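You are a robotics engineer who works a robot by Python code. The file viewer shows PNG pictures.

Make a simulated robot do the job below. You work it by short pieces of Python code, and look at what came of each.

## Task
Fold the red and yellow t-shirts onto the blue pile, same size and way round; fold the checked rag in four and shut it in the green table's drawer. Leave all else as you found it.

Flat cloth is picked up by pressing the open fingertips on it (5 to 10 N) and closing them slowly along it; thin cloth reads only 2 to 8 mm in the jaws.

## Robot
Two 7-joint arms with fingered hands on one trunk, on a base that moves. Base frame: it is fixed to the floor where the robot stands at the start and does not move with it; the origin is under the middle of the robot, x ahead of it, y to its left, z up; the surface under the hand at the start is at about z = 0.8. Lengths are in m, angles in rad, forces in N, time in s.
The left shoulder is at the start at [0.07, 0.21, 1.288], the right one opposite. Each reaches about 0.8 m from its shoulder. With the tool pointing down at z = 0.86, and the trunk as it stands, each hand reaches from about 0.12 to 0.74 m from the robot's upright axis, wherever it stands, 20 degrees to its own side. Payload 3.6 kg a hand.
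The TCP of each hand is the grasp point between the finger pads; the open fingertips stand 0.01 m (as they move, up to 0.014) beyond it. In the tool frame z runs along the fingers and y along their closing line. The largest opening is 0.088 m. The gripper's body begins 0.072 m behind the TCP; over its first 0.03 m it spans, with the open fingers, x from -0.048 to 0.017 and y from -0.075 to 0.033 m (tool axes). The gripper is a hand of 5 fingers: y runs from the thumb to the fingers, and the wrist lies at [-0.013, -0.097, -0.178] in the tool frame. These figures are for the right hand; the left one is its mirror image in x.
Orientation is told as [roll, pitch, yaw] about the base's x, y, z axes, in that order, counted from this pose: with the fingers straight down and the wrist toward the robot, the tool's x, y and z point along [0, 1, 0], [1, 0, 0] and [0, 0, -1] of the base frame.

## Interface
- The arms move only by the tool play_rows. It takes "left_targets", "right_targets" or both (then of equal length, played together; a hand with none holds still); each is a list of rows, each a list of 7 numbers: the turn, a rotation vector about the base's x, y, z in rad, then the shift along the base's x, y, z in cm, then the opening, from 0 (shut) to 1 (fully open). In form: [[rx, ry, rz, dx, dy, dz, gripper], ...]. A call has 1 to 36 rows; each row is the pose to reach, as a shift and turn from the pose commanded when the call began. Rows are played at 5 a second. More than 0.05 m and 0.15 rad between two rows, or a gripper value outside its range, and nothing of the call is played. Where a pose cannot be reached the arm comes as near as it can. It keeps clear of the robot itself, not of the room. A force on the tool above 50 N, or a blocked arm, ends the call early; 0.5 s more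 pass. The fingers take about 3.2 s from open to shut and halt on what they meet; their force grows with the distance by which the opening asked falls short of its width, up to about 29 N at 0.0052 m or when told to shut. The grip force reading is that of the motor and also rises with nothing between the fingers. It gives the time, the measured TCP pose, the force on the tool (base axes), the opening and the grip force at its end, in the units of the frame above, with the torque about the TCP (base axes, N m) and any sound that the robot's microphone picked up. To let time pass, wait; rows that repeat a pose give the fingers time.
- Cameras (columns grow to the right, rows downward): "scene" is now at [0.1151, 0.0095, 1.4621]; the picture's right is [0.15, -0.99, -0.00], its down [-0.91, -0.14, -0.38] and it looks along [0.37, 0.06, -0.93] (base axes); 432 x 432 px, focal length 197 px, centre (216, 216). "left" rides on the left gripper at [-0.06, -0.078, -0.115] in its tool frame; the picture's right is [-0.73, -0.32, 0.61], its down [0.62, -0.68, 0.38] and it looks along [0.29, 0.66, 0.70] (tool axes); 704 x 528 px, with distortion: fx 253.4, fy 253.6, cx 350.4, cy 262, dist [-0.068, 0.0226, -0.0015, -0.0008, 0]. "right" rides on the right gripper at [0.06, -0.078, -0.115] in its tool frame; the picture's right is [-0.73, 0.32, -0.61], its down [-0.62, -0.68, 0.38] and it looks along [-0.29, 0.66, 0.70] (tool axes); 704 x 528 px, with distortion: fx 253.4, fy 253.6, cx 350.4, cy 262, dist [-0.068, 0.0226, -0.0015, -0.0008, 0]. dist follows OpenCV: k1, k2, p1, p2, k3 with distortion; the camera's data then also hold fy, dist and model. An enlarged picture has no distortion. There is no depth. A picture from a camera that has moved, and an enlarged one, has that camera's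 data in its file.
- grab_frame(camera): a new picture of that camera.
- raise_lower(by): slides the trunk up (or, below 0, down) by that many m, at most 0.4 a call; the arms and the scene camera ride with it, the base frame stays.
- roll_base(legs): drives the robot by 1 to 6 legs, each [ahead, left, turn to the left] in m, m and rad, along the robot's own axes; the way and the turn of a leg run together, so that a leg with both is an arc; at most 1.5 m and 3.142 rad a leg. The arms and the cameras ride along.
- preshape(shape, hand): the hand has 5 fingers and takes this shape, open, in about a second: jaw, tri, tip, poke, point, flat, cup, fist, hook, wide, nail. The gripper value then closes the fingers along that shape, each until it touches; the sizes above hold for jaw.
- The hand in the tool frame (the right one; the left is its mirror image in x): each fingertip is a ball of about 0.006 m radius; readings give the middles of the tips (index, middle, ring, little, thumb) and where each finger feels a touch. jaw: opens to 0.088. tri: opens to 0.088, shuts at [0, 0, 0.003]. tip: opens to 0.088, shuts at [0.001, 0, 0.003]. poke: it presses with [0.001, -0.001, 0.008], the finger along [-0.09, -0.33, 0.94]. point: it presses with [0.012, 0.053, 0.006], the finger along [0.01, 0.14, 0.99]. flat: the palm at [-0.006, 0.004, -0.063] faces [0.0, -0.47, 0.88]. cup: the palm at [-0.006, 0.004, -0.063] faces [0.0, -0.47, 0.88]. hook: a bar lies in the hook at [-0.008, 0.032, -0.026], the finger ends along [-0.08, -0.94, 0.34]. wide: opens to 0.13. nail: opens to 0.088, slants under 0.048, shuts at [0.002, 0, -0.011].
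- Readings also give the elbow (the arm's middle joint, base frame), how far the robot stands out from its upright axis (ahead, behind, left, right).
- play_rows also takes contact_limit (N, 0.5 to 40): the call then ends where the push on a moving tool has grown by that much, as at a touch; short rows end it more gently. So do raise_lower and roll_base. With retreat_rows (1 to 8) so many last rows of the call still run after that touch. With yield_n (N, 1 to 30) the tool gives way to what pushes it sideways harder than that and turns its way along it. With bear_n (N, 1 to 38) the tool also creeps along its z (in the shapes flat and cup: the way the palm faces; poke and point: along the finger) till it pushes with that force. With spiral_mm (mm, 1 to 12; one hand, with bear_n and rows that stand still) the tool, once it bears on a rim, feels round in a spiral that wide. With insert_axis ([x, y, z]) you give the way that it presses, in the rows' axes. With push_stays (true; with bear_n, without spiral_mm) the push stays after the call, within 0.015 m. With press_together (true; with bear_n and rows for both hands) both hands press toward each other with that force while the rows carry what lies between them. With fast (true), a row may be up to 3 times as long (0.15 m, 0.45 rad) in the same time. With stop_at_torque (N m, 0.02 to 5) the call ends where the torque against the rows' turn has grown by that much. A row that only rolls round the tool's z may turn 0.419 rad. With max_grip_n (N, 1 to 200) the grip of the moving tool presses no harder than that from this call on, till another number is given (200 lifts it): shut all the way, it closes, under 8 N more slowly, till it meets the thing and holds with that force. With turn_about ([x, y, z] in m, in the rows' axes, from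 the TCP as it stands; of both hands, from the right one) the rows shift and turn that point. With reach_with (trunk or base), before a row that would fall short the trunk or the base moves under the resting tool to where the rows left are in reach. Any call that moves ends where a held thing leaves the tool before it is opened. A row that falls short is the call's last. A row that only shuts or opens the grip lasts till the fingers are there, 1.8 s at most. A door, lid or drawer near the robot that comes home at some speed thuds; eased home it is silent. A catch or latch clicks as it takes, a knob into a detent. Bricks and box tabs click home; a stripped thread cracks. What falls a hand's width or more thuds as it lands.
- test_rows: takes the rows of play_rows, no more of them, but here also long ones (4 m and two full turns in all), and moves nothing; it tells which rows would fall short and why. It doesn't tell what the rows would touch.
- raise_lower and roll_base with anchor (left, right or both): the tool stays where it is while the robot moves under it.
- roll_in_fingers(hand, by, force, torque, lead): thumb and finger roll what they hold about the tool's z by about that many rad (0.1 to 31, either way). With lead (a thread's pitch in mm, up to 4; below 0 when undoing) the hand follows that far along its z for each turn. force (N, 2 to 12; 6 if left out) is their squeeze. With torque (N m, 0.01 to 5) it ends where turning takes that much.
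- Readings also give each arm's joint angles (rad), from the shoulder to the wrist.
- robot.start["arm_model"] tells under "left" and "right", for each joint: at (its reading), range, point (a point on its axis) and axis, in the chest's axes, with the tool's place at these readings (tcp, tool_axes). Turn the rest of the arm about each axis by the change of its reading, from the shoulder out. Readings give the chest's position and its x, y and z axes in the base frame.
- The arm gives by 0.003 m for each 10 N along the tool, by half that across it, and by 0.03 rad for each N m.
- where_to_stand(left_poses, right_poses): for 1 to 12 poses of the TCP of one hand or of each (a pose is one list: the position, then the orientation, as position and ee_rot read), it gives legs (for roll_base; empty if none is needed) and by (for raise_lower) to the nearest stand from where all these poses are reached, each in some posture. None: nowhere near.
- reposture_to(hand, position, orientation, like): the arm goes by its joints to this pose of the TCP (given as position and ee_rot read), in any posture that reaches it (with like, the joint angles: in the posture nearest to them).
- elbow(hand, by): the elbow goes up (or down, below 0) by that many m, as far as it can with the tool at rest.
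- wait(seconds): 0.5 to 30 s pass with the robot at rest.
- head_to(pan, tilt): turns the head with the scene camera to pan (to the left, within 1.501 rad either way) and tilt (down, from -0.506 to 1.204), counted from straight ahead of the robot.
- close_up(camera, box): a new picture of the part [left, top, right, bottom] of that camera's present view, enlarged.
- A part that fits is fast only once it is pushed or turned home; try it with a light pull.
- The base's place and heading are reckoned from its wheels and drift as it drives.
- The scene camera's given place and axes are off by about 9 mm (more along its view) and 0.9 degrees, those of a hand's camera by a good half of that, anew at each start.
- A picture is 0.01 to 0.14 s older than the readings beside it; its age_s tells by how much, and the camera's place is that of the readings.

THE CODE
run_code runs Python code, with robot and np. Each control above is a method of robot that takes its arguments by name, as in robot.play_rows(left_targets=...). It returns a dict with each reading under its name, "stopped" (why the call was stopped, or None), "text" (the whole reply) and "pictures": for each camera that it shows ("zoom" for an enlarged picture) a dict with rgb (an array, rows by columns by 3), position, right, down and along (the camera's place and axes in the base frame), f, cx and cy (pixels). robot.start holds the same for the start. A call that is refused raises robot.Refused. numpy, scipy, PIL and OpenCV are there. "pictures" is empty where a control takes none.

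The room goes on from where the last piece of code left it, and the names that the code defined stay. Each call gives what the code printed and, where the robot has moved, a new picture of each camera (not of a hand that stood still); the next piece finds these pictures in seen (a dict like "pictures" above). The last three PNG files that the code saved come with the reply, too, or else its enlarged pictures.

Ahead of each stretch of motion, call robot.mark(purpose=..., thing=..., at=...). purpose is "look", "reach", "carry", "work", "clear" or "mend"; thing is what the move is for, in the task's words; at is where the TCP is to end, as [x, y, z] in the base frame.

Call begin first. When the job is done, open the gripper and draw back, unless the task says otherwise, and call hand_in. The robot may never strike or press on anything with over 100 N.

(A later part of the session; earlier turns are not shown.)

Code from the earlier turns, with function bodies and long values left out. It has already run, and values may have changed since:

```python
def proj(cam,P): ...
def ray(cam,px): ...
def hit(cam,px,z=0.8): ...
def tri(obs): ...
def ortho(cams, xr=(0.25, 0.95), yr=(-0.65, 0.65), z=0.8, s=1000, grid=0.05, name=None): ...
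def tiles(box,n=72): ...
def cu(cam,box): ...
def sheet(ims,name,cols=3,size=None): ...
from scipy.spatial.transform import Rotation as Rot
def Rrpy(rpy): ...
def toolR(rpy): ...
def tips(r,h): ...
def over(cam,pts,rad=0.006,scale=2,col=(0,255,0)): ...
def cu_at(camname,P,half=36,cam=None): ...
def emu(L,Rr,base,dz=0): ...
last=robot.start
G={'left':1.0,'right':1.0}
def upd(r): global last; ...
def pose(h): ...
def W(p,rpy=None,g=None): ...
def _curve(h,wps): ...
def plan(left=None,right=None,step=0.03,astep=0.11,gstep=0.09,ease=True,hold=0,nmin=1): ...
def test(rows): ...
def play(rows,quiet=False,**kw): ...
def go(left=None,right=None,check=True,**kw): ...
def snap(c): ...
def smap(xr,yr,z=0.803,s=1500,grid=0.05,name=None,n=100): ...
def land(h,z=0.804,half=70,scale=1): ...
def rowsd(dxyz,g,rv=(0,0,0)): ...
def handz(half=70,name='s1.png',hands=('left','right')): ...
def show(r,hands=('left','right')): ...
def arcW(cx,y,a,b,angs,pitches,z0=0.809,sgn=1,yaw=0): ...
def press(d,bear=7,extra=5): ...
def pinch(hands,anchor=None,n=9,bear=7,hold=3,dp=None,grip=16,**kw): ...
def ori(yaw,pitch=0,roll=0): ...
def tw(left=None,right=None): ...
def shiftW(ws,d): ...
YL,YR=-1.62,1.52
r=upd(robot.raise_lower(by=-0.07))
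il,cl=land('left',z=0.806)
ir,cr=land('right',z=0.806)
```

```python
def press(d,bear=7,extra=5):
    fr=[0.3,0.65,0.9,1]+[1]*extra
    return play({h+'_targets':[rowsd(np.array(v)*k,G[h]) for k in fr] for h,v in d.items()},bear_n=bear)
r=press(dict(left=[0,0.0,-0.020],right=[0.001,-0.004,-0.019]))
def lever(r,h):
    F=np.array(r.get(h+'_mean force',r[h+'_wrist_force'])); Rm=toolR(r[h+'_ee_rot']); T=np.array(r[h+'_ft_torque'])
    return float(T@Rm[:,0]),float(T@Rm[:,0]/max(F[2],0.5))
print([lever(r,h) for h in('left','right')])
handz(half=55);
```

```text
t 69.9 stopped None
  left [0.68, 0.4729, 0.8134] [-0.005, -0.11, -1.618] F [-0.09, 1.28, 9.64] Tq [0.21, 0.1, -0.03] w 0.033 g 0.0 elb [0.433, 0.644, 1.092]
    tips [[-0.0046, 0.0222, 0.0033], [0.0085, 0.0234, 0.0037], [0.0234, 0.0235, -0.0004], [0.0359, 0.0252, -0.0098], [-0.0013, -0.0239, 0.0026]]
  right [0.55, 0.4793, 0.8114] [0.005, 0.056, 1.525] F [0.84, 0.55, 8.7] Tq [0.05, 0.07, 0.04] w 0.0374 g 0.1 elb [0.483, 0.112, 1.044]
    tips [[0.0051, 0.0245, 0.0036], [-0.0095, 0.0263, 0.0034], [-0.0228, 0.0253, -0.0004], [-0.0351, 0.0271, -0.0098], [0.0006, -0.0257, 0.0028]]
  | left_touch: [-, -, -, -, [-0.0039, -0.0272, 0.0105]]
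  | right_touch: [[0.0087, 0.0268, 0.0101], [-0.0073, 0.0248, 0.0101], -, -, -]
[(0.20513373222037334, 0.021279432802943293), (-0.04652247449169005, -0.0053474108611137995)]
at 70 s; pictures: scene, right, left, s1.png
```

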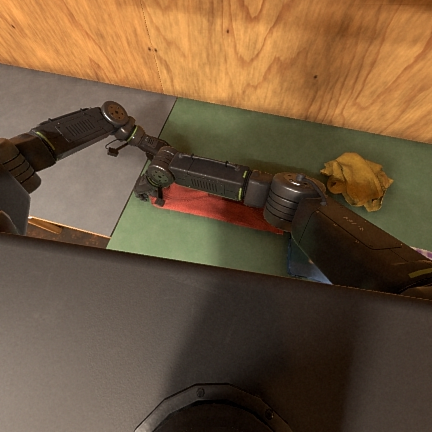

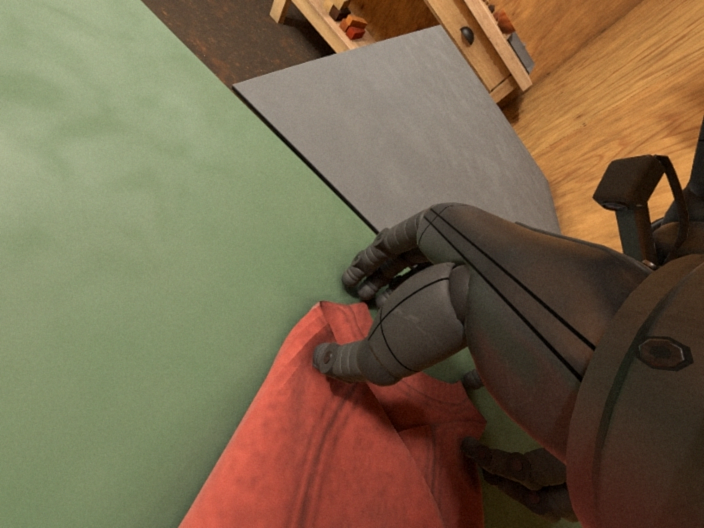

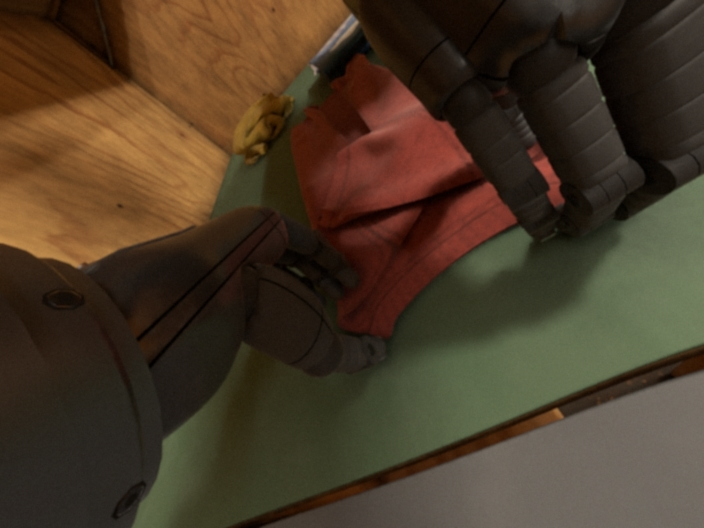

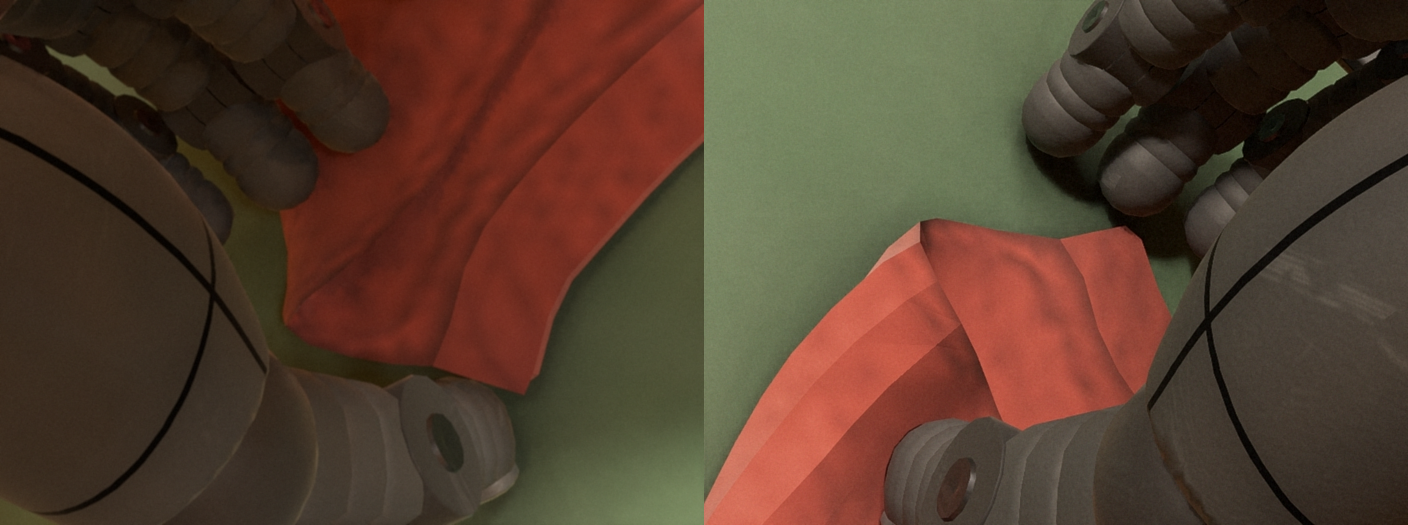

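```python
def pinch2(spec,n=10,bear=7,hold=3,grip=16,**kw):
    """spec[h]=(anchor, dpitch early, dpitch at end)"""
    rows={}
    for h,(a,d1,d2) in spec.items():
        Rm=toolR(pose(h)[1]); y=Rm[:,1].copy(); y[2]=0; g0=G[h]; rr=[]
        for k in range(1,n+1):
            g=g0*(1-k/n); s=a*min(g0-g,g0-0.03)*0.088/2
            dp=np.interp(k,[0,1.5,n*0.8],[0,d1,d2])
            rr.append(rowsd(y*s,g,Rm[:,0]*dp))
        rows[h+'_targets']=rr+[rr[-1]]*hold
    return play(rows,bear_n=bear,max_grip_n=grip,**kw)
r=pinch2(dict(left=(1,0.035,0.01),right=(0.3,-0.025,-0.09)))
handz(half=55);
```

```text
t 73.2 stopped None
  left [0.6791, 0.4566, 0.8118] [-0.002, -0.106, -1.625] F [-0.09, 1.78, 7.21] Tq [-0.05, 0.14, -0.08] w 0.0058 g 15.7 elb [0.435, 0.641, 1.09]
    tips [[-0.006, 0.0098, 0.0028], [0.0093, 0.0064, 0.0021], [0.0233, 0.005, 0.0007], [0.0364, 0.0056, -0.01], [-0.0018, -0.0009, 0.0002]]
  right [0.5508, 0.4839, 0.8096] [0.003, -0.031, 1.524] F [1.3, -2.27, 7.62] Tq [-0.03, 0.01, -0.01] w 0.0085 g 16.2 elb [0.48, 0.102, 1.035]
    tips [[0.0037, 0.0101, 0.0029], [-0.0088, 0.01, 0.0015], [-0.0227, 0.006, -0.0002], [-0.0361, 0.006, -0.0105], [0.0002, -0.0019, -0.0013]]
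at 73 s; pictures: scene, right, left, s1.png
```

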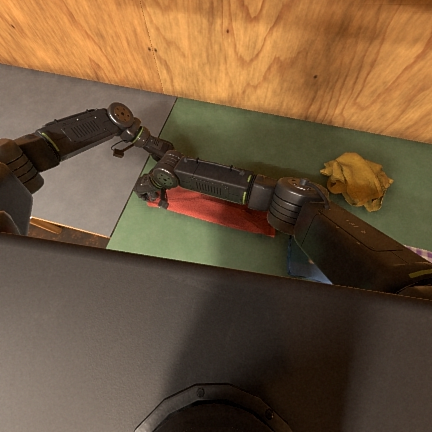

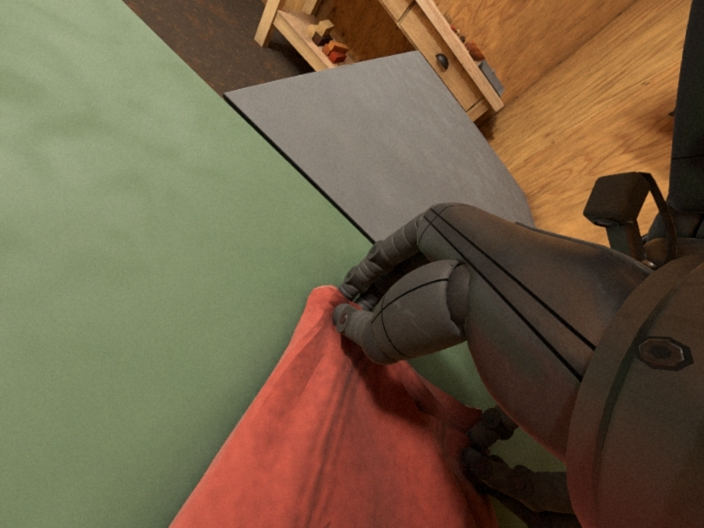

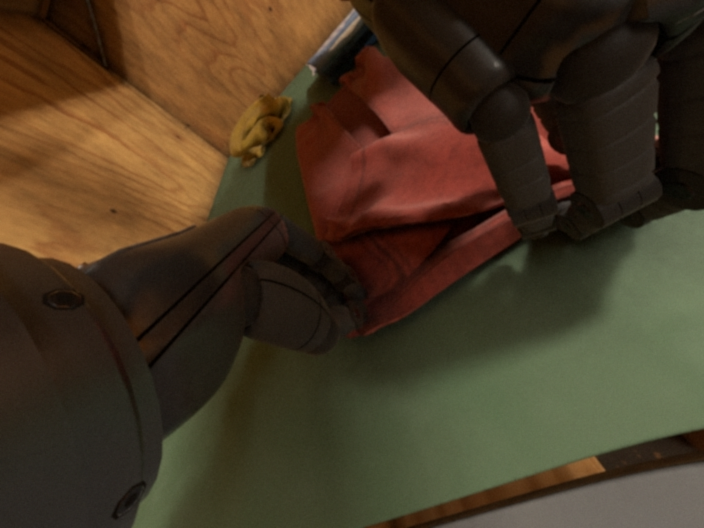

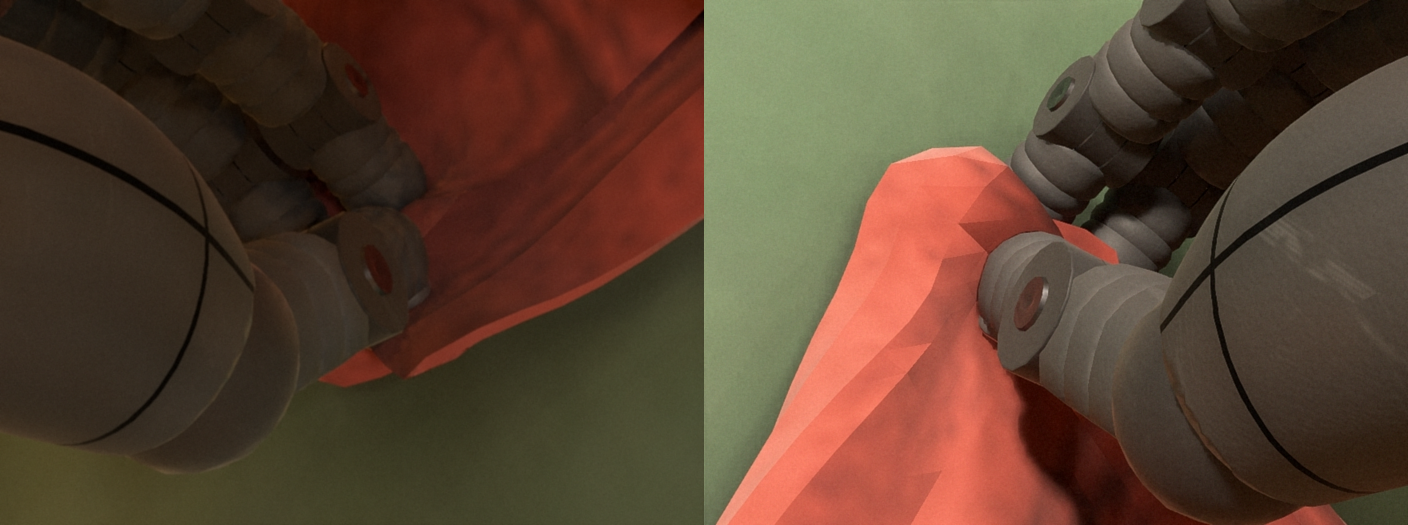

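```python
robot.mark(purpose='work',thing='red t-shirt',at=[0.65,0.075,0.84])
r=go(left=[W([0.679,0.456,0.84],ori(YL,-0.08)),W([0.676,0.436,0.895],ori(YL,-0.04)),W([0.672,0.39,0.94],ori(YL,0.0))],
     right=[W([0.550,0.480,0.838],ori(YR,-0.05)),W([0.547,0.455,0.895],ori(YR,-0.1)),W([0.542,0.402,0.94],ori(YR,-0.15))],step=0.02)
handz(half=130);
smap((0.38,0.78),(-0.05,0.58),s=1600,name='o1.png');
```

```text
t 76.5 stopped None
  left [0.6722, 0.39, 0.937] [-0.002, 0.004, -1.616] F [0.5, 0.1, 0.1] Tq [0.01, 0.07, -0.07] w 0.0054 g 16.2 elb [0.449, 0.654, 1.147]
    tips [[-0.0049, 0.0057, 0.0022], [0.0093, 0.0064, 0.0021], [0.0228, 0.0048, 0.0006], [0.0368, 0.0044, -0.0099], [-0.0014, 0.0022, -0.002]]
  right [0.543, 0.4012, 0.9367] [-0.002, -0.148, 1.515] F [-0.1, 0.1, -0.5] Tq [0.03, 0.01, -0.06] w 0.0048 g 15.4 elb [0.52, -0.013, 1.072]
    tips [[0.0068, 0.0106, 0.0042], [-0.0101, 0.0088, 0.0028], [-0.0231, 0.0035, 0.0008], [-0.0364, 0.0037, -0.0102], [0.0013, -0.0017, 0.0001]]
at 76 s; pictures: scene, right, left, s1.png, o1.png
```

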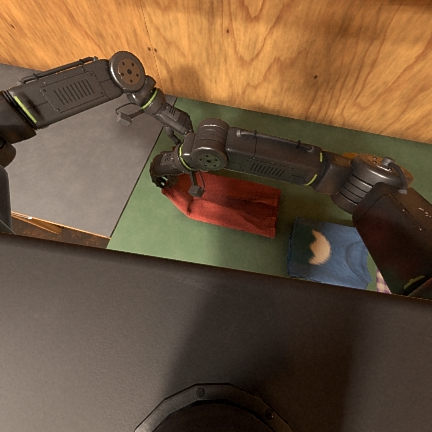

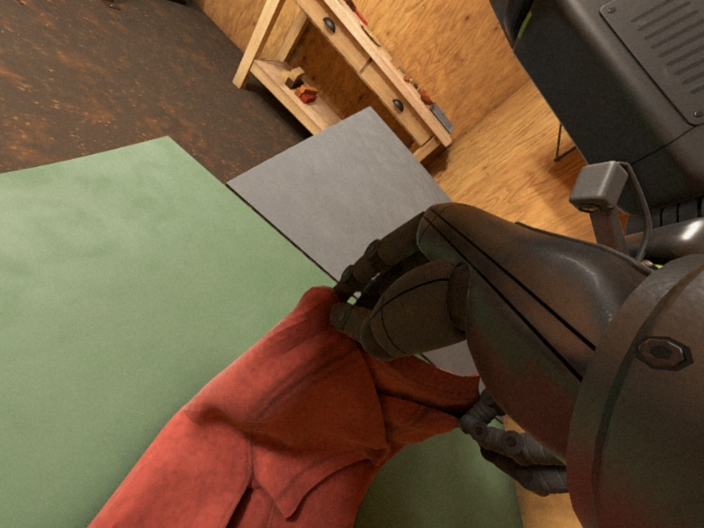

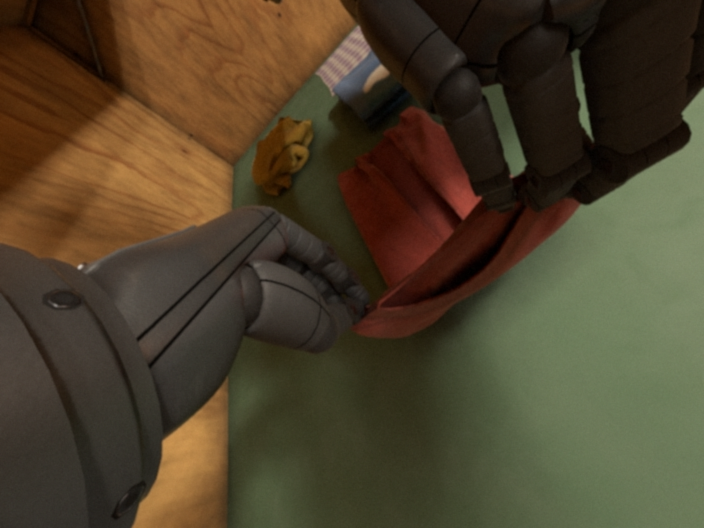

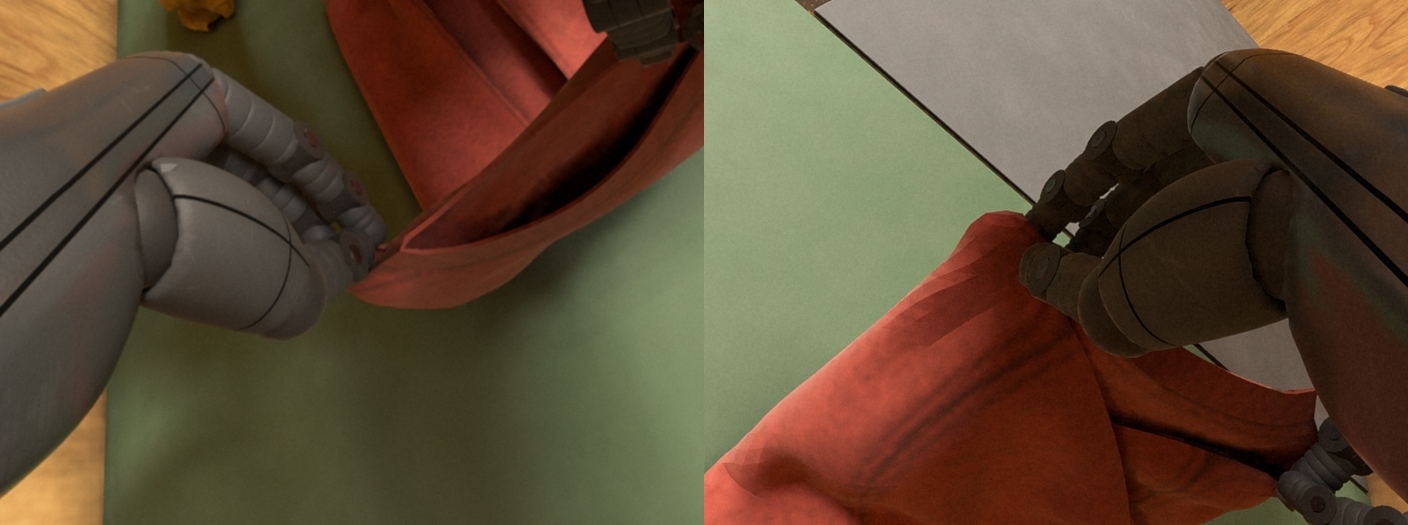

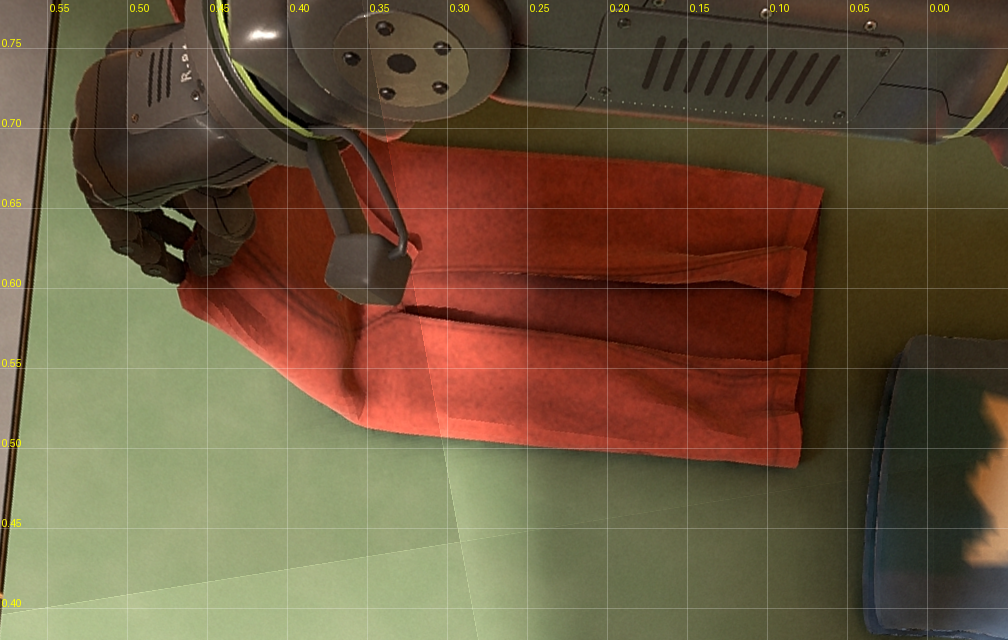

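```python
YL,YR=-1.64,1.50
r=go(left=[W([0.660,0.315,0.975],ori(YL,0.06)),W([0.652,0.225,0.97],ori(YL,0.13)),W([0.645,0.145,0.925],ori(YL,0.2)),W([0.640,0.104,0.862],ori(YL,0.27))],
     right=[W([0.531,0.326,0.975],ori(YR,-0.22)),W([0.523,0.236,0.97],ori(YR,-0.3)),W([0.516,0.156,0.925],ori(YR,-0.38)),W([0.511,0.110,0.862],ori(YR,-0.45))],step=0.022,hold=1)
handz(half=130);
smap((0.38,0.78),(-0.05,0.45),s=1800,z=0.815,name='o1.png');
```

```text
t 81.4 stopped None
  left [0.6395, 0.104, 0.8619] [-0.002, 0.27, -1.641] F [0.3, -0.6, -0.2] Tq [0.11, 0.04, -0.03] w 0.0054 g 16.7 elb [0.539, 0.414, 1.118]
    tips [[-0.0049, 0.0057, 0.0022], [0.0093, 0.0064, 0.0021], [0.0228, 0.0048, 0.0006], [0.0368, 0.0044, -0.0099], [-0.0014, 0.0022, -0.002]]
  right [0.511, 0.1102, 0.8626] [0.005, -0.449, 1.494] F [-0.5, -0.5, 0.2] Tq [0.03, -0.01, -0.15] w 0.0048 g 15.9 elb [0.335, -0.259, 1.096]
    tips [[0.0068, 0.0106, 0.0042], [-0.0101, 0.0088, 0.0028], [-0.0236, 0.0027, -0.0001], [-0.0364, 0.0037, -0.0102], [0.0013, -0.0017, 0.0001]]
at 81 s; pictures: scene, right, left, s1.png, o1.png
```

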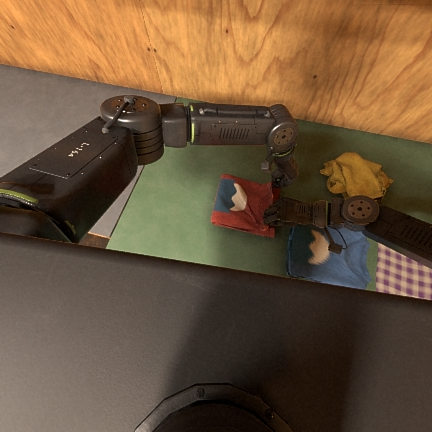

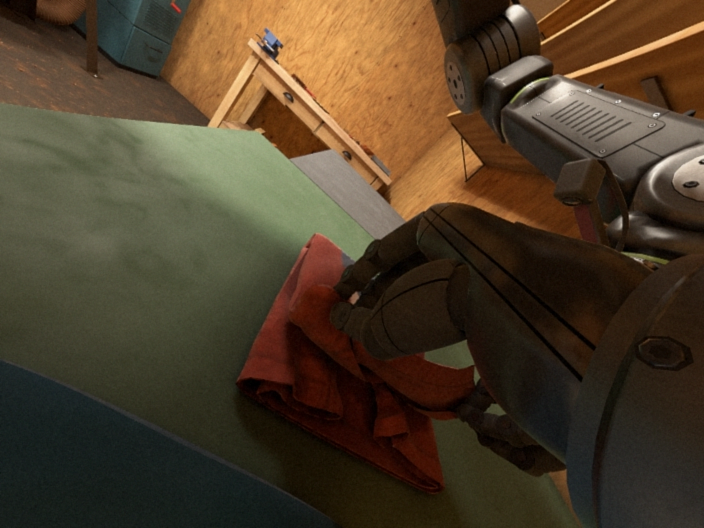

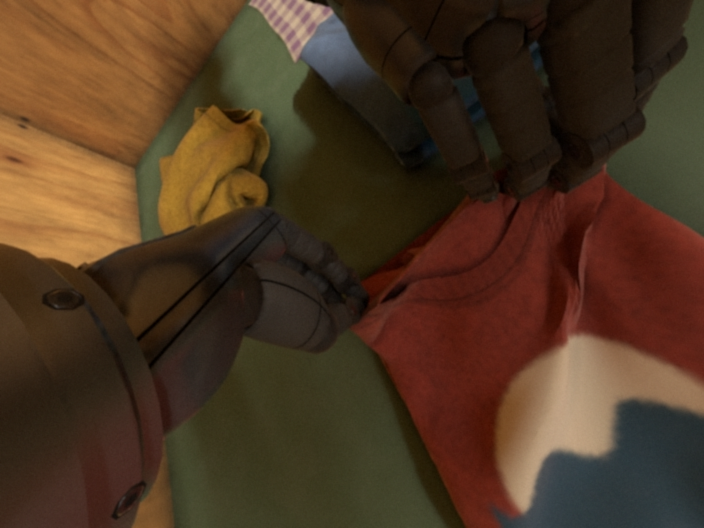

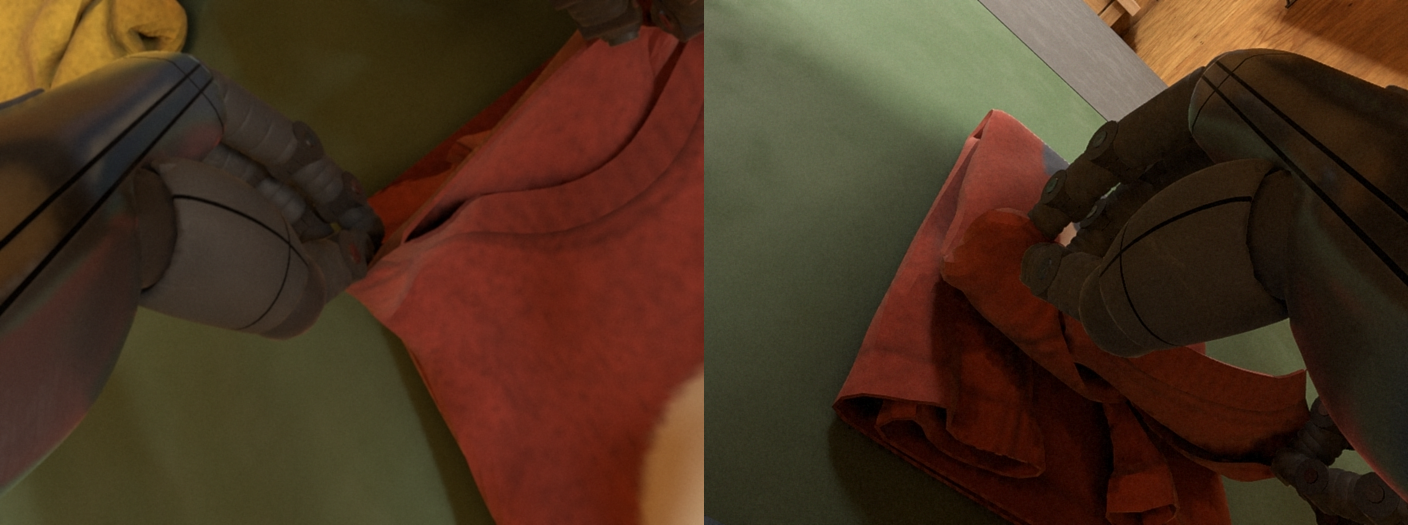

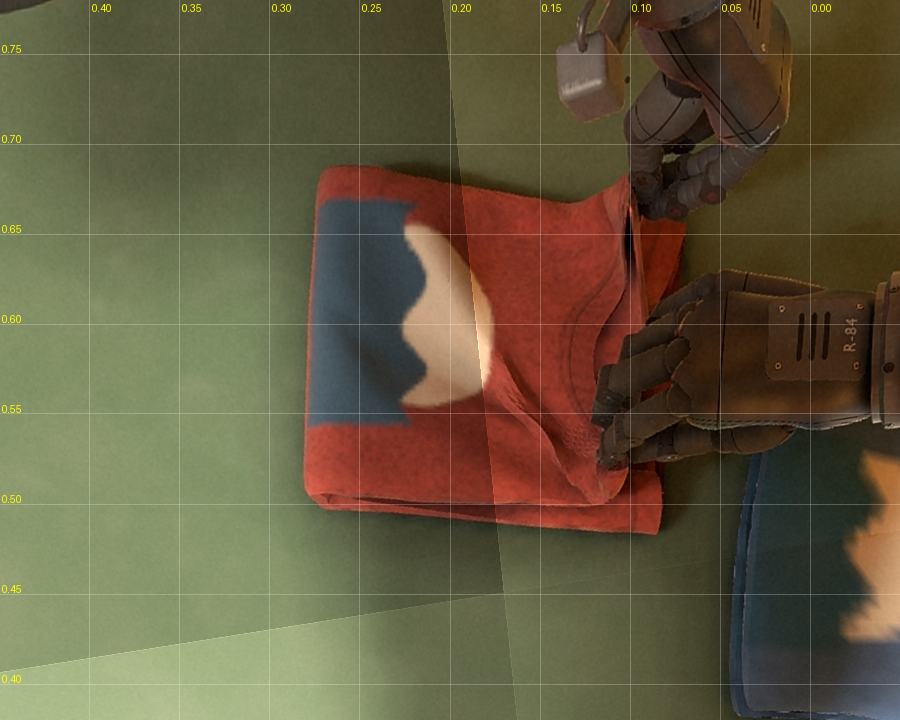

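```python
r=go(left=[W([0.639,0.092,0.838],ori(YL,0.27),0.0),W([0.639,0.090,0.838],ori(YL,0.26),0.16),W([0.638,0.080,0.840],ori(YL,0.2),0.32),W([0.637,0.062,0.846],ori(YL,0.1),0.38),W([0.635,0.065,0.885],ori(YL,0.0),0.45)],
     right=[W([0.506,0.102,0.840],ori(YR,-0.40),0.0),W([0.506,0.100,0.840],ori(YR,-0.33),0.16),W([0.505,0.090,0.841],ori(YR,-0.2),0.32),W([0.504,0.072,0.847],ori(YR,-0.08),0.38),W([0.507,0.075,0.885],ori(YR,0),0.45)],step=0.013,gstep=0.05,astep=0.06)
handz(half=130);
smap((0.38,0.78),(-0.05,0.45),s=1800,z=0.82,name='o1.png');
```

```text
t 85.1 stopped None
  left [0.6354, 0.0645, 0.8854] [0.0, 0.002, -1.641] F [-0.4, -1.1, -0.8] Tq [0.06, -0.03, 0.02] w 0.0381 g 0.0 elb [0.534, 0.426, 1.104]
    tips [[-0.005, 0.0256, 0.0046], [0.009, 0.0244, 0.0035], [0.0235, 0.0255, 0.0005], [0.0359, 0.027, -0.0101], [0.0008, -0.0269, 0.0024]]
  right [0.5066, 0.0745, 0.8854] [-0.005, -0.002, 1.503] F [0.4, -0.1, -0.5] Tq [0.06, 0.04, -0.05] w 0.0388 g 0.1 elb [0.359, -0.264, 1.133]
    tips [[0.0047, 0.025, 0.0028], [-0.01, 0.0257, 0.0028], [-0.0236, 0.0268, -0.0007], [-0.0363, 0.0268, -0.0101], [0.0, -0.0268, 0.0032]]
at 85 s; pictures: scene, right, left, s1.png, o1.png
```

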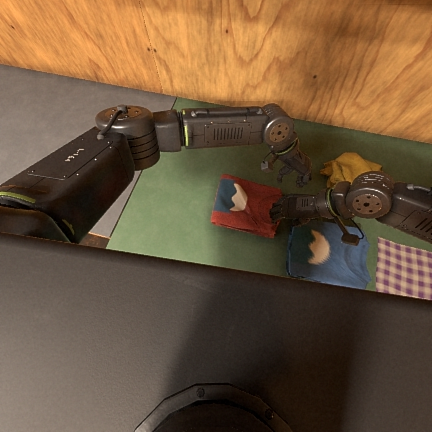

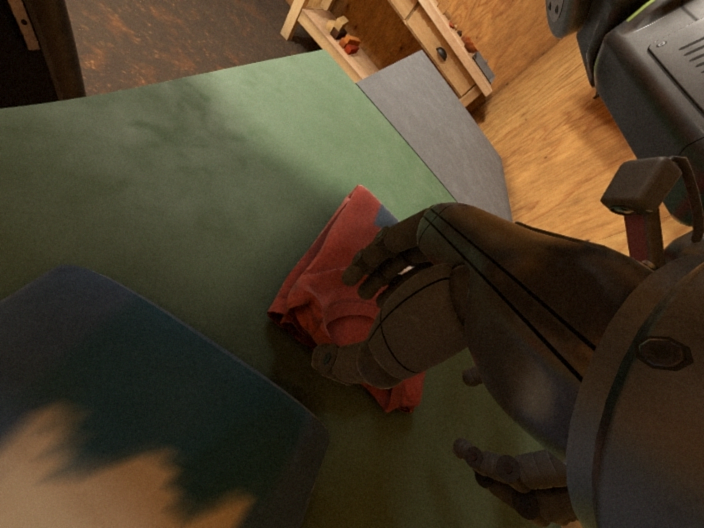

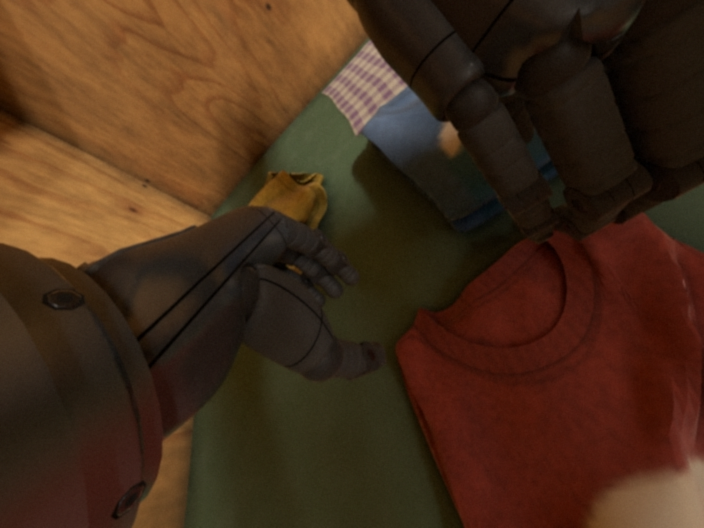

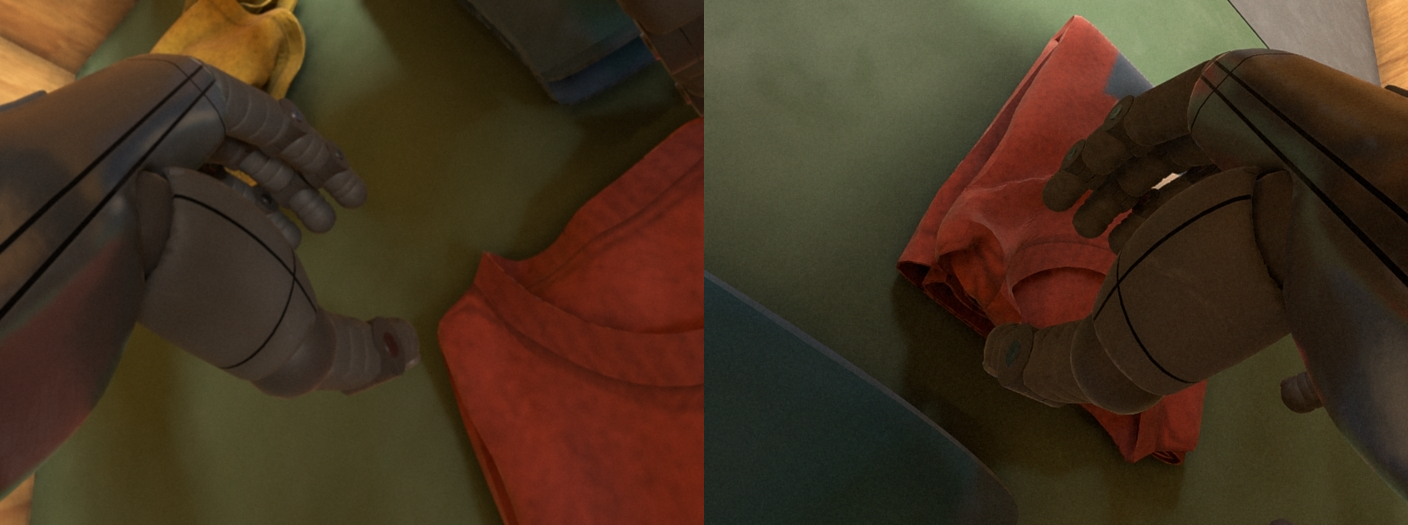

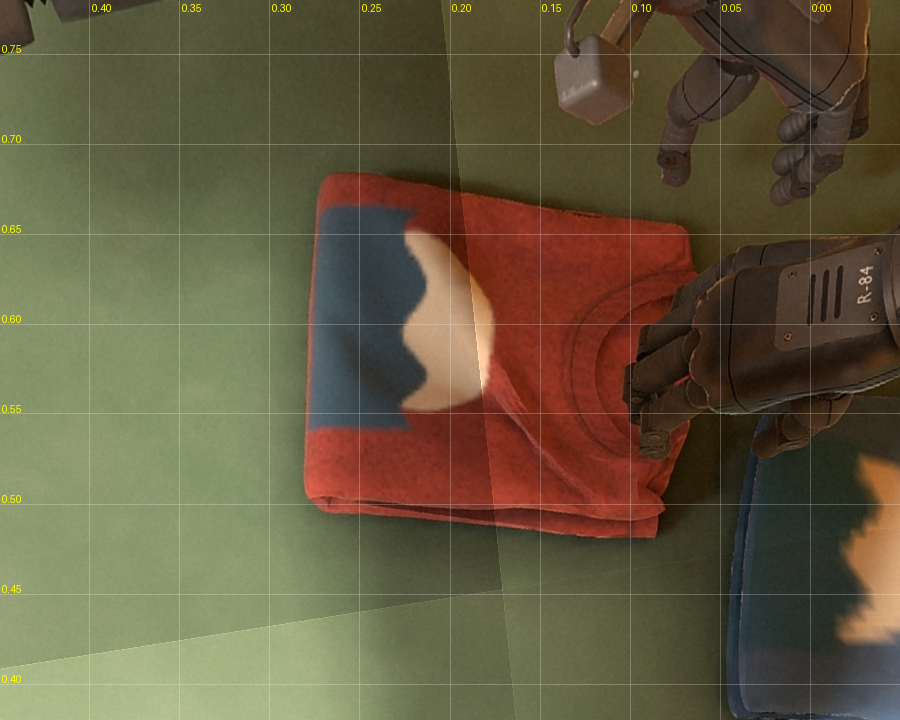

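```python
YL,YR=-1.63,1.51
Lp=[W([0.65,0.2,0.885],ori(YL,-0.1)),W([0.652,0.262,0.815],ori(YL,-0.15)),W([0.64,0.22,0.95],ori(YL,0)),W([0.62,0.14,1.08],ori(YL,0))]
Rp=[W([0.52,0.2,0.885],ori(YR,0.1)),W([0.522,0.27,0.815],ori(YR,0.15)),W([0.51,0.225,0.95],ori(YR,0)),W([0.49,0.147,1.08],ori(YR,0))]
Lq=[W([0.54,-0.05,1.09],ori(YL,0)),W([0.508,-0.19,1.07],ori(YL,0)),W([0.515,-0.1,0.99],ori(YL,-0.1)),W([0.527,0.0,0.9],ori(YL,-0.15)),W([0.53,0.015,0.865],ori(YL,-0.15))]
Rq=[W([0.41,-0.04,1.09],ori(YR,0)),W([0.378,-0.177,1.07],ori(YR,0)),W([0.385,-0.087,0.99],ori(YR,0.1)),W([0.397,0.013,0.9],ori(YR,0.15)),W([0.40,0.028,0.865],ori(YR,0.15))]
print('pick',tw(Lp,Rp))
for d in [(0,0,0),(0,-0.08,0),(-0.06,-0.08,0),(-0.06,-0.08,0.1),(-0.08,-0.12,0.1),(0,-0.1,0.1),(-0.1,-0.08,0.05)]:
    print(d,tw(shiftW(Lp[-1:]+Lq,d),shiftW(Rp[-1:]+Rq,d)))
```

```text
pick every row is in reach
(0, 0, 0) left hand would fall short: row 2, 3, 4, 5, 6 (row 2: the arm would meet the other arm; short by 0.034 m and 0.0 rad; another posture of the arm reaches the last pose; with reach_with the robot looks for a place from which the rows are in reach)
right hand would fall short: row 2, 3, 4, 5, 6 (row 2: joint 4 at its end (1 is at the shoulder); short by 0.174 m and 0.0 rad; the last pose is in reach with the trunk moved by 0.05 m; with reach_with the robot looks for a place from which the rows are in reach)
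(0, -0.08, 0) left hand would fall short: row 2, 3, 4, 5 (row 2: the arm would meet the other arm; short by 0.018 m and 0.0 rad; another posture of the arm reaches the last pose; with reach_with the robot looks for a place from which the rows are in reach)
right hand would fall short: row 2, 3, 4, 5, 6 (row 2: joint 4 at its end (1 is at the shoulder); short by 0.15 m and 0.0 rad; the last pose is in reach with the trunk moved by 0.05 m; with reach_with the robot looks for a place from which the rows are in reach)
(-0.06, -0.08, 0) left hand would fall short: row 3 (row 3: joint 2 at its end (1 is at the shoulder); short by 0.012 m and 0.0 rad; another posture of the arm reaches the last pose; with reach_with the robot looks for a place from which the rows are in reach)
right hand would fall short: row 4, 5, 6 (row 4: joint 4 at its end (1 is at the shoulder); short by 0.037 m and 0.035 rad; another posture of the arm reaches the last pose; with reach_with the robot looks for a place from which the rows are in reach)
(-0.06, -0.08, 0.1) left hand would fall short: row 3 (row 3: joint 2 at its end (1 is at the shoulder); short by 0.014 m and 0.0 rad; another posture of the arm reaches the last pose; with reach_with the robot looks for a place from which the rows are in reach)
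(-0.08, -0.12, 0.1) every row is in reach
(0, -0.1, 0.1) left hand would fall short: row 2, 3, 4, 5 (row 2: the arm would meet the other arm; short by 0.004 m and 0.0 rad; another posture of the arm reaches the last pose; with reach_with the robot looks for a place from which the rows are in reach)
right hand would fall short: row 2, 3, 4, 5 (row 2: joint 4 at its end (1 is at the shoulder); short by 0.134 m and 0.0 rad; another posture of the arm reaches the last pose; with reach_with the robot looks for a place from which the rows are in reach)
(-0.1, -0.08, 0.05) left hand would fall short: row 3 (row 3: joint 2 at its end (1 is at the shoulder); short by 0.026 m and 0.0 rad; another posture of the arm reaches the last pose; with reach_with the robot looks for a place from which the rows are in reach)
at 85 s; pictures: scene
```

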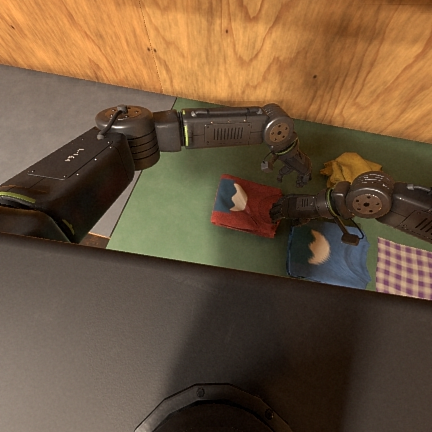

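```python
robot.mark(purpose='reach',thing='red t-shirt',at=[0.653,0.258,0.815])
YL,YR=-1.62,1.52
r=go(left=[W([0.647,0.19,0.88],ori(YL,-0.1),0.47),W([0.653,0.258,0.848],ori(YL,-0.155),0.48)],
     right=[W([0.514,0.2,0.88],ori(YR,0.06),0.47),W([0.518,0.266,0.846],ori(YR,0.09),0.48)],step=0.025,hold=1)
def land(h,zf=0.804,zt=0.804,half=70,scale=1):
    T=tips(last,h); Tl=T.copy(); Tl[:4,2]=zf; Tl[4,2]=zt
    c=cu_at(h,Tl[[0,4]].mean(0),half)
    return over(c,Tl[[0,1,2,4]],rad=0.003,scale=scale)
sheet([land('left',0.82,0.808),land('right',0.808,0.82)],'s1.png',cols=2)
```

```text
t 88.3 stopped None
  left [0.6525, 0.2591, 0.8476] [0.002, -0.154, -1.618] F [1.1, -0.4, 0.5] Tq [0.08, 0.1, -0.09] w 0.0411 g 0.1 elb [0.472, 0.588, 1.076]
    tips [[-0.0053, 0.0268, 0.0042], [0.0084, 0.0267, 0.0027], [0.0227, 0.0271, 0.0002], [0.0361, 0.0293, -0.009], [-0.0002, -0.0289, 0.0032]]
  right [0.518, 0.2668, 0.8462] [0.005, 0.086, 1.52] F [0.6, -0.2, 0.0] Tq [0.04, 0.06, 0.02] w 0.0415 g 0.0 elb [0.475, -0.104, 1.043]
    tips [[0.0045, 0.0268, 0.0028], [-0.0089, 0.0264, 0.0024], [-0.0222, 0.0265, 0.0006], [-0.0351, 0.0288, -0.01], [-0.0002, -0.0275, 0.0028]]
at 88 s; pictures: scene, right, left, s1.png
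```

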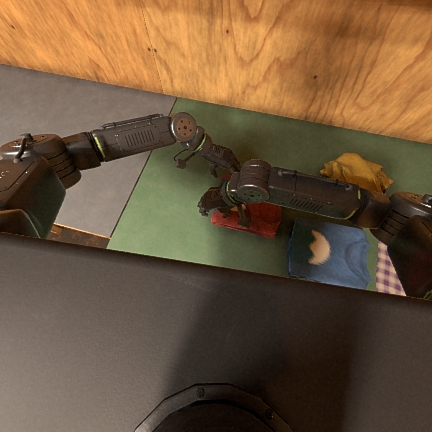

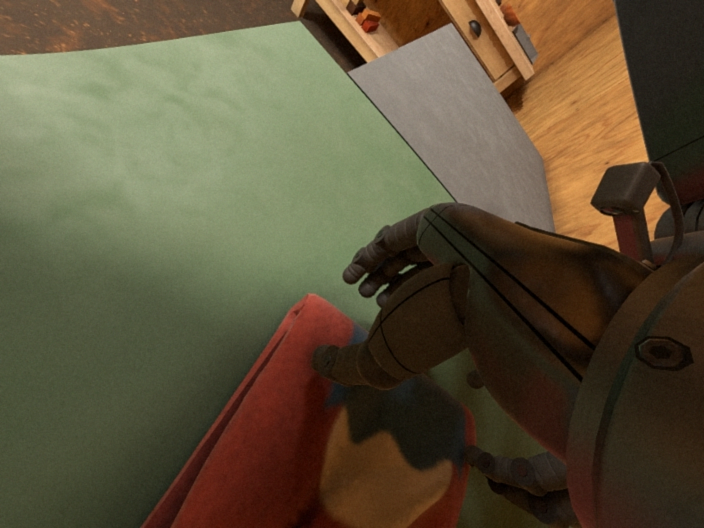

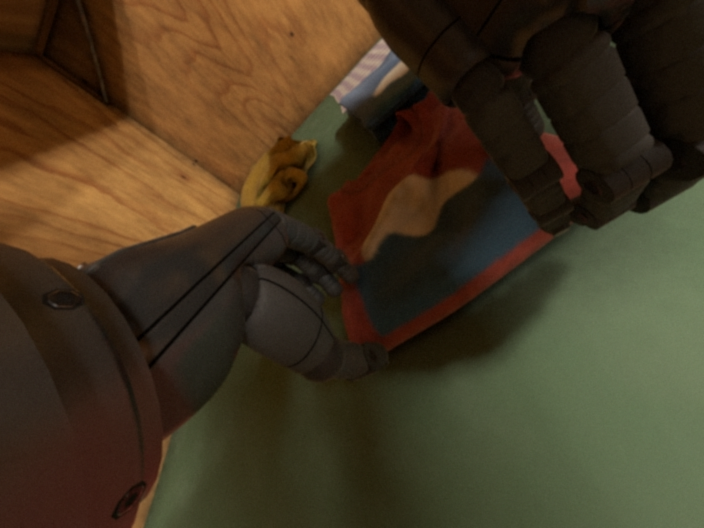

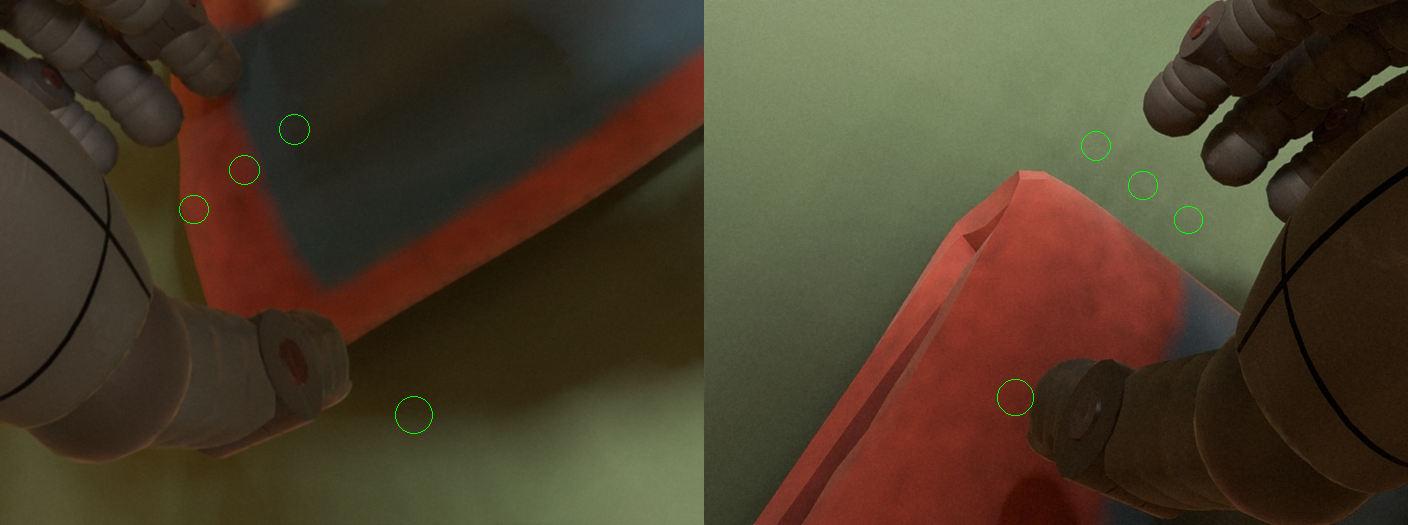

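```python
r=press(dict(left=[0,-0.002,-0.0315],right=[0,0.001,-0.031]),extra=4)
print([lever(r,h) for h in('left','right')])
handz(half=55);
```

```text
t 90.5 stopped None
  left [0.6529, 0.2557, 0.8145] [0.003, -0.155, -1.618] F [-0.21, 0.45, 11.67] Tq [0.13, 0.0, 0.01] w 0.0422 g 0.1 elb [0.469, 0.575, 1.058]
    tips [[-0.0052, 0.027, 0.0032], [0.0087, 0.027, 0.0035], [0.0227, 0.0271, 0.0002], [0.0361, 0.0293, -0.009], [0.0005, -0.0276, 0.0022]]
  right [0.518, 0.2676, 0.8131] [0.002, 0.092, 1.522] F [0.71, 0.48, 10.22] Tq [-0.29, 0.01, 0.01] w 0.0425 g 0.1 elb [0.467, -0.099, 1.031]
    tips [[0.0045, 0.0268, 0.0028], [-0.0089, 0.0264, 0.0024], [-0.0222, 0.0265, 0.0006], [-0.0351, 0.0288, -0.01], [0.0001, -0.028, 0.0026]]
  | left_touch: [-, -, -, -, [-0.0029, -0.0317, 0.01]]
[(0.12988709169506313, 0.011129999288351596), (0.2901611525987071, 0.028391502211223787)]
at 91 s; pictures: scene, right, left, s1.png
```

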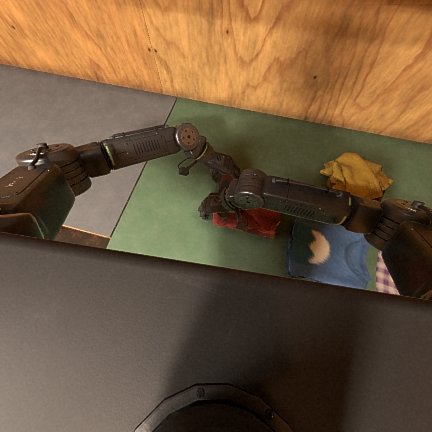

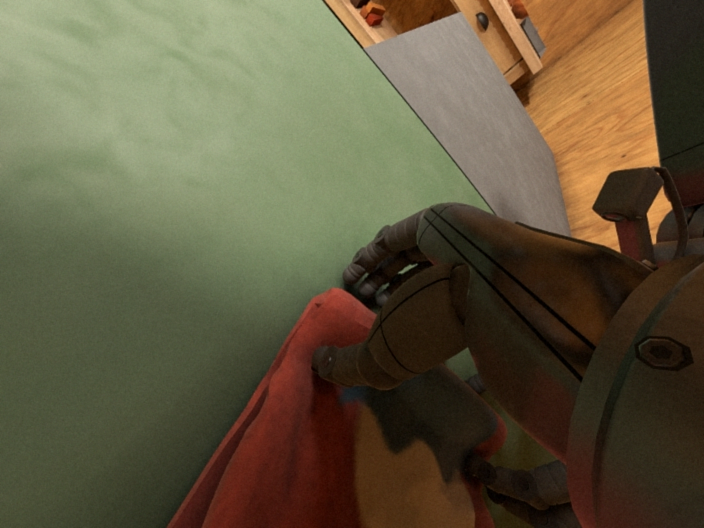

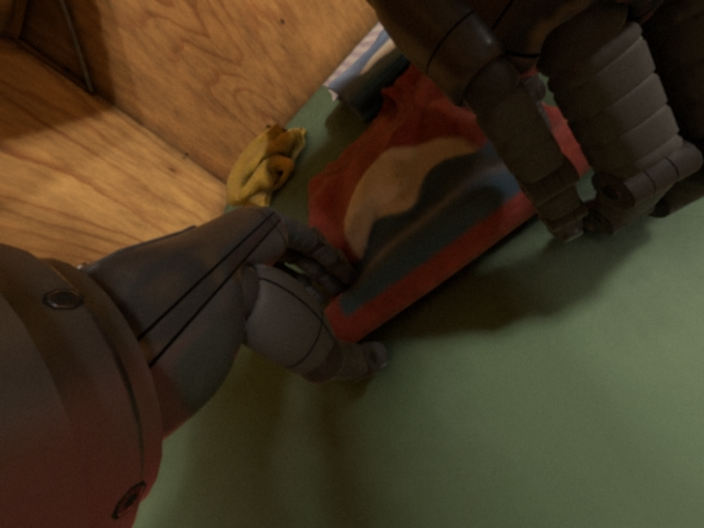

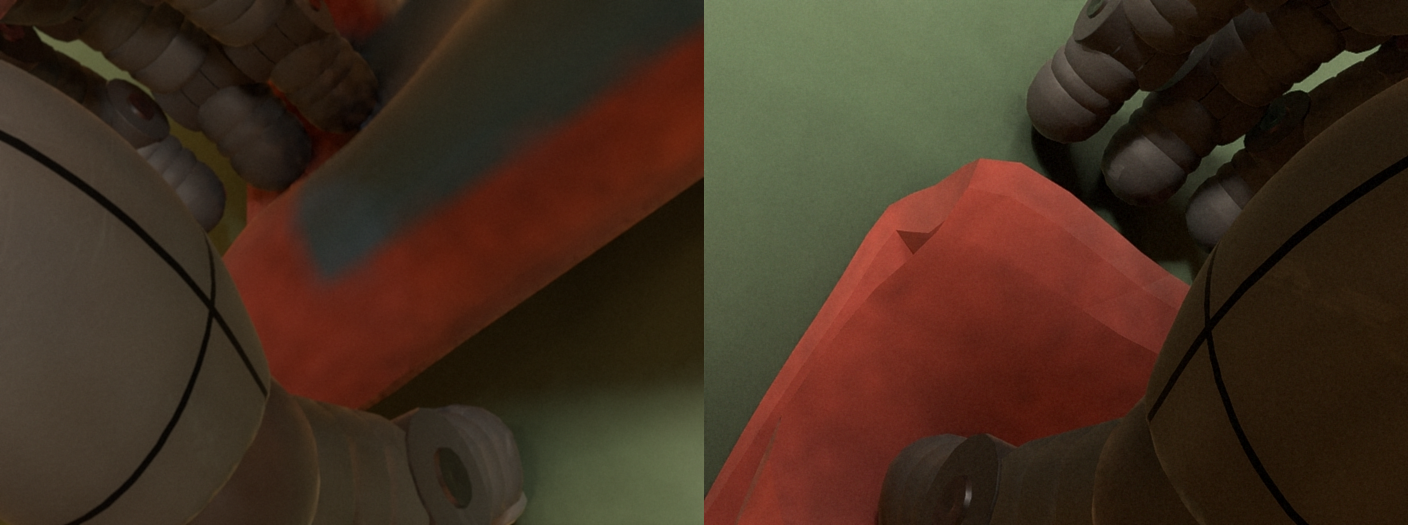

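```python
r=pinch2(dict(left=(0.9,0.0,-0.03),right=(-0.7,0.01,0.0)),n=11)
handz(half=70);
```

```text
t 94.1 stopped None
  left [0.6513, 0.2393, 0.8156] [0.005, -0.187, -1.62] F [-0.41, 1.5, 7.09] Tq [0.02, 0.02, -0.01] w 0.0105 g 15.9 elb [0.47, 0.567, 1.053]
    tips [[-0.0054, 0.0129, 0.0033], [0.01, 0.0105, 0.0026], [0.0233, 0.0072, 0.0], [0.0359, 0.0079, -0.0113], [-0.0025, -0.0048, -0.0001]]
  right [0.518, 0.2544, 0.8138] [0.002, 0.091, 1.524] F [2.16, 2.08, 7.4] Tq [-0.04, 0.11, 0.04] w 0.0099 g 16.2 elb [0.463, -0.111, 1.034]
    tips [[0.0044, 0.0115, 0.0044], [-0.0088, 0.0107, 0.0026], [-0.0225, 0.0077, 0.0012], [-0.0357, 0.008, -0.0098], [0.0007, -0.005, -0.0005]]
at 94 s; pictures: scene, right, left, s1.png
```

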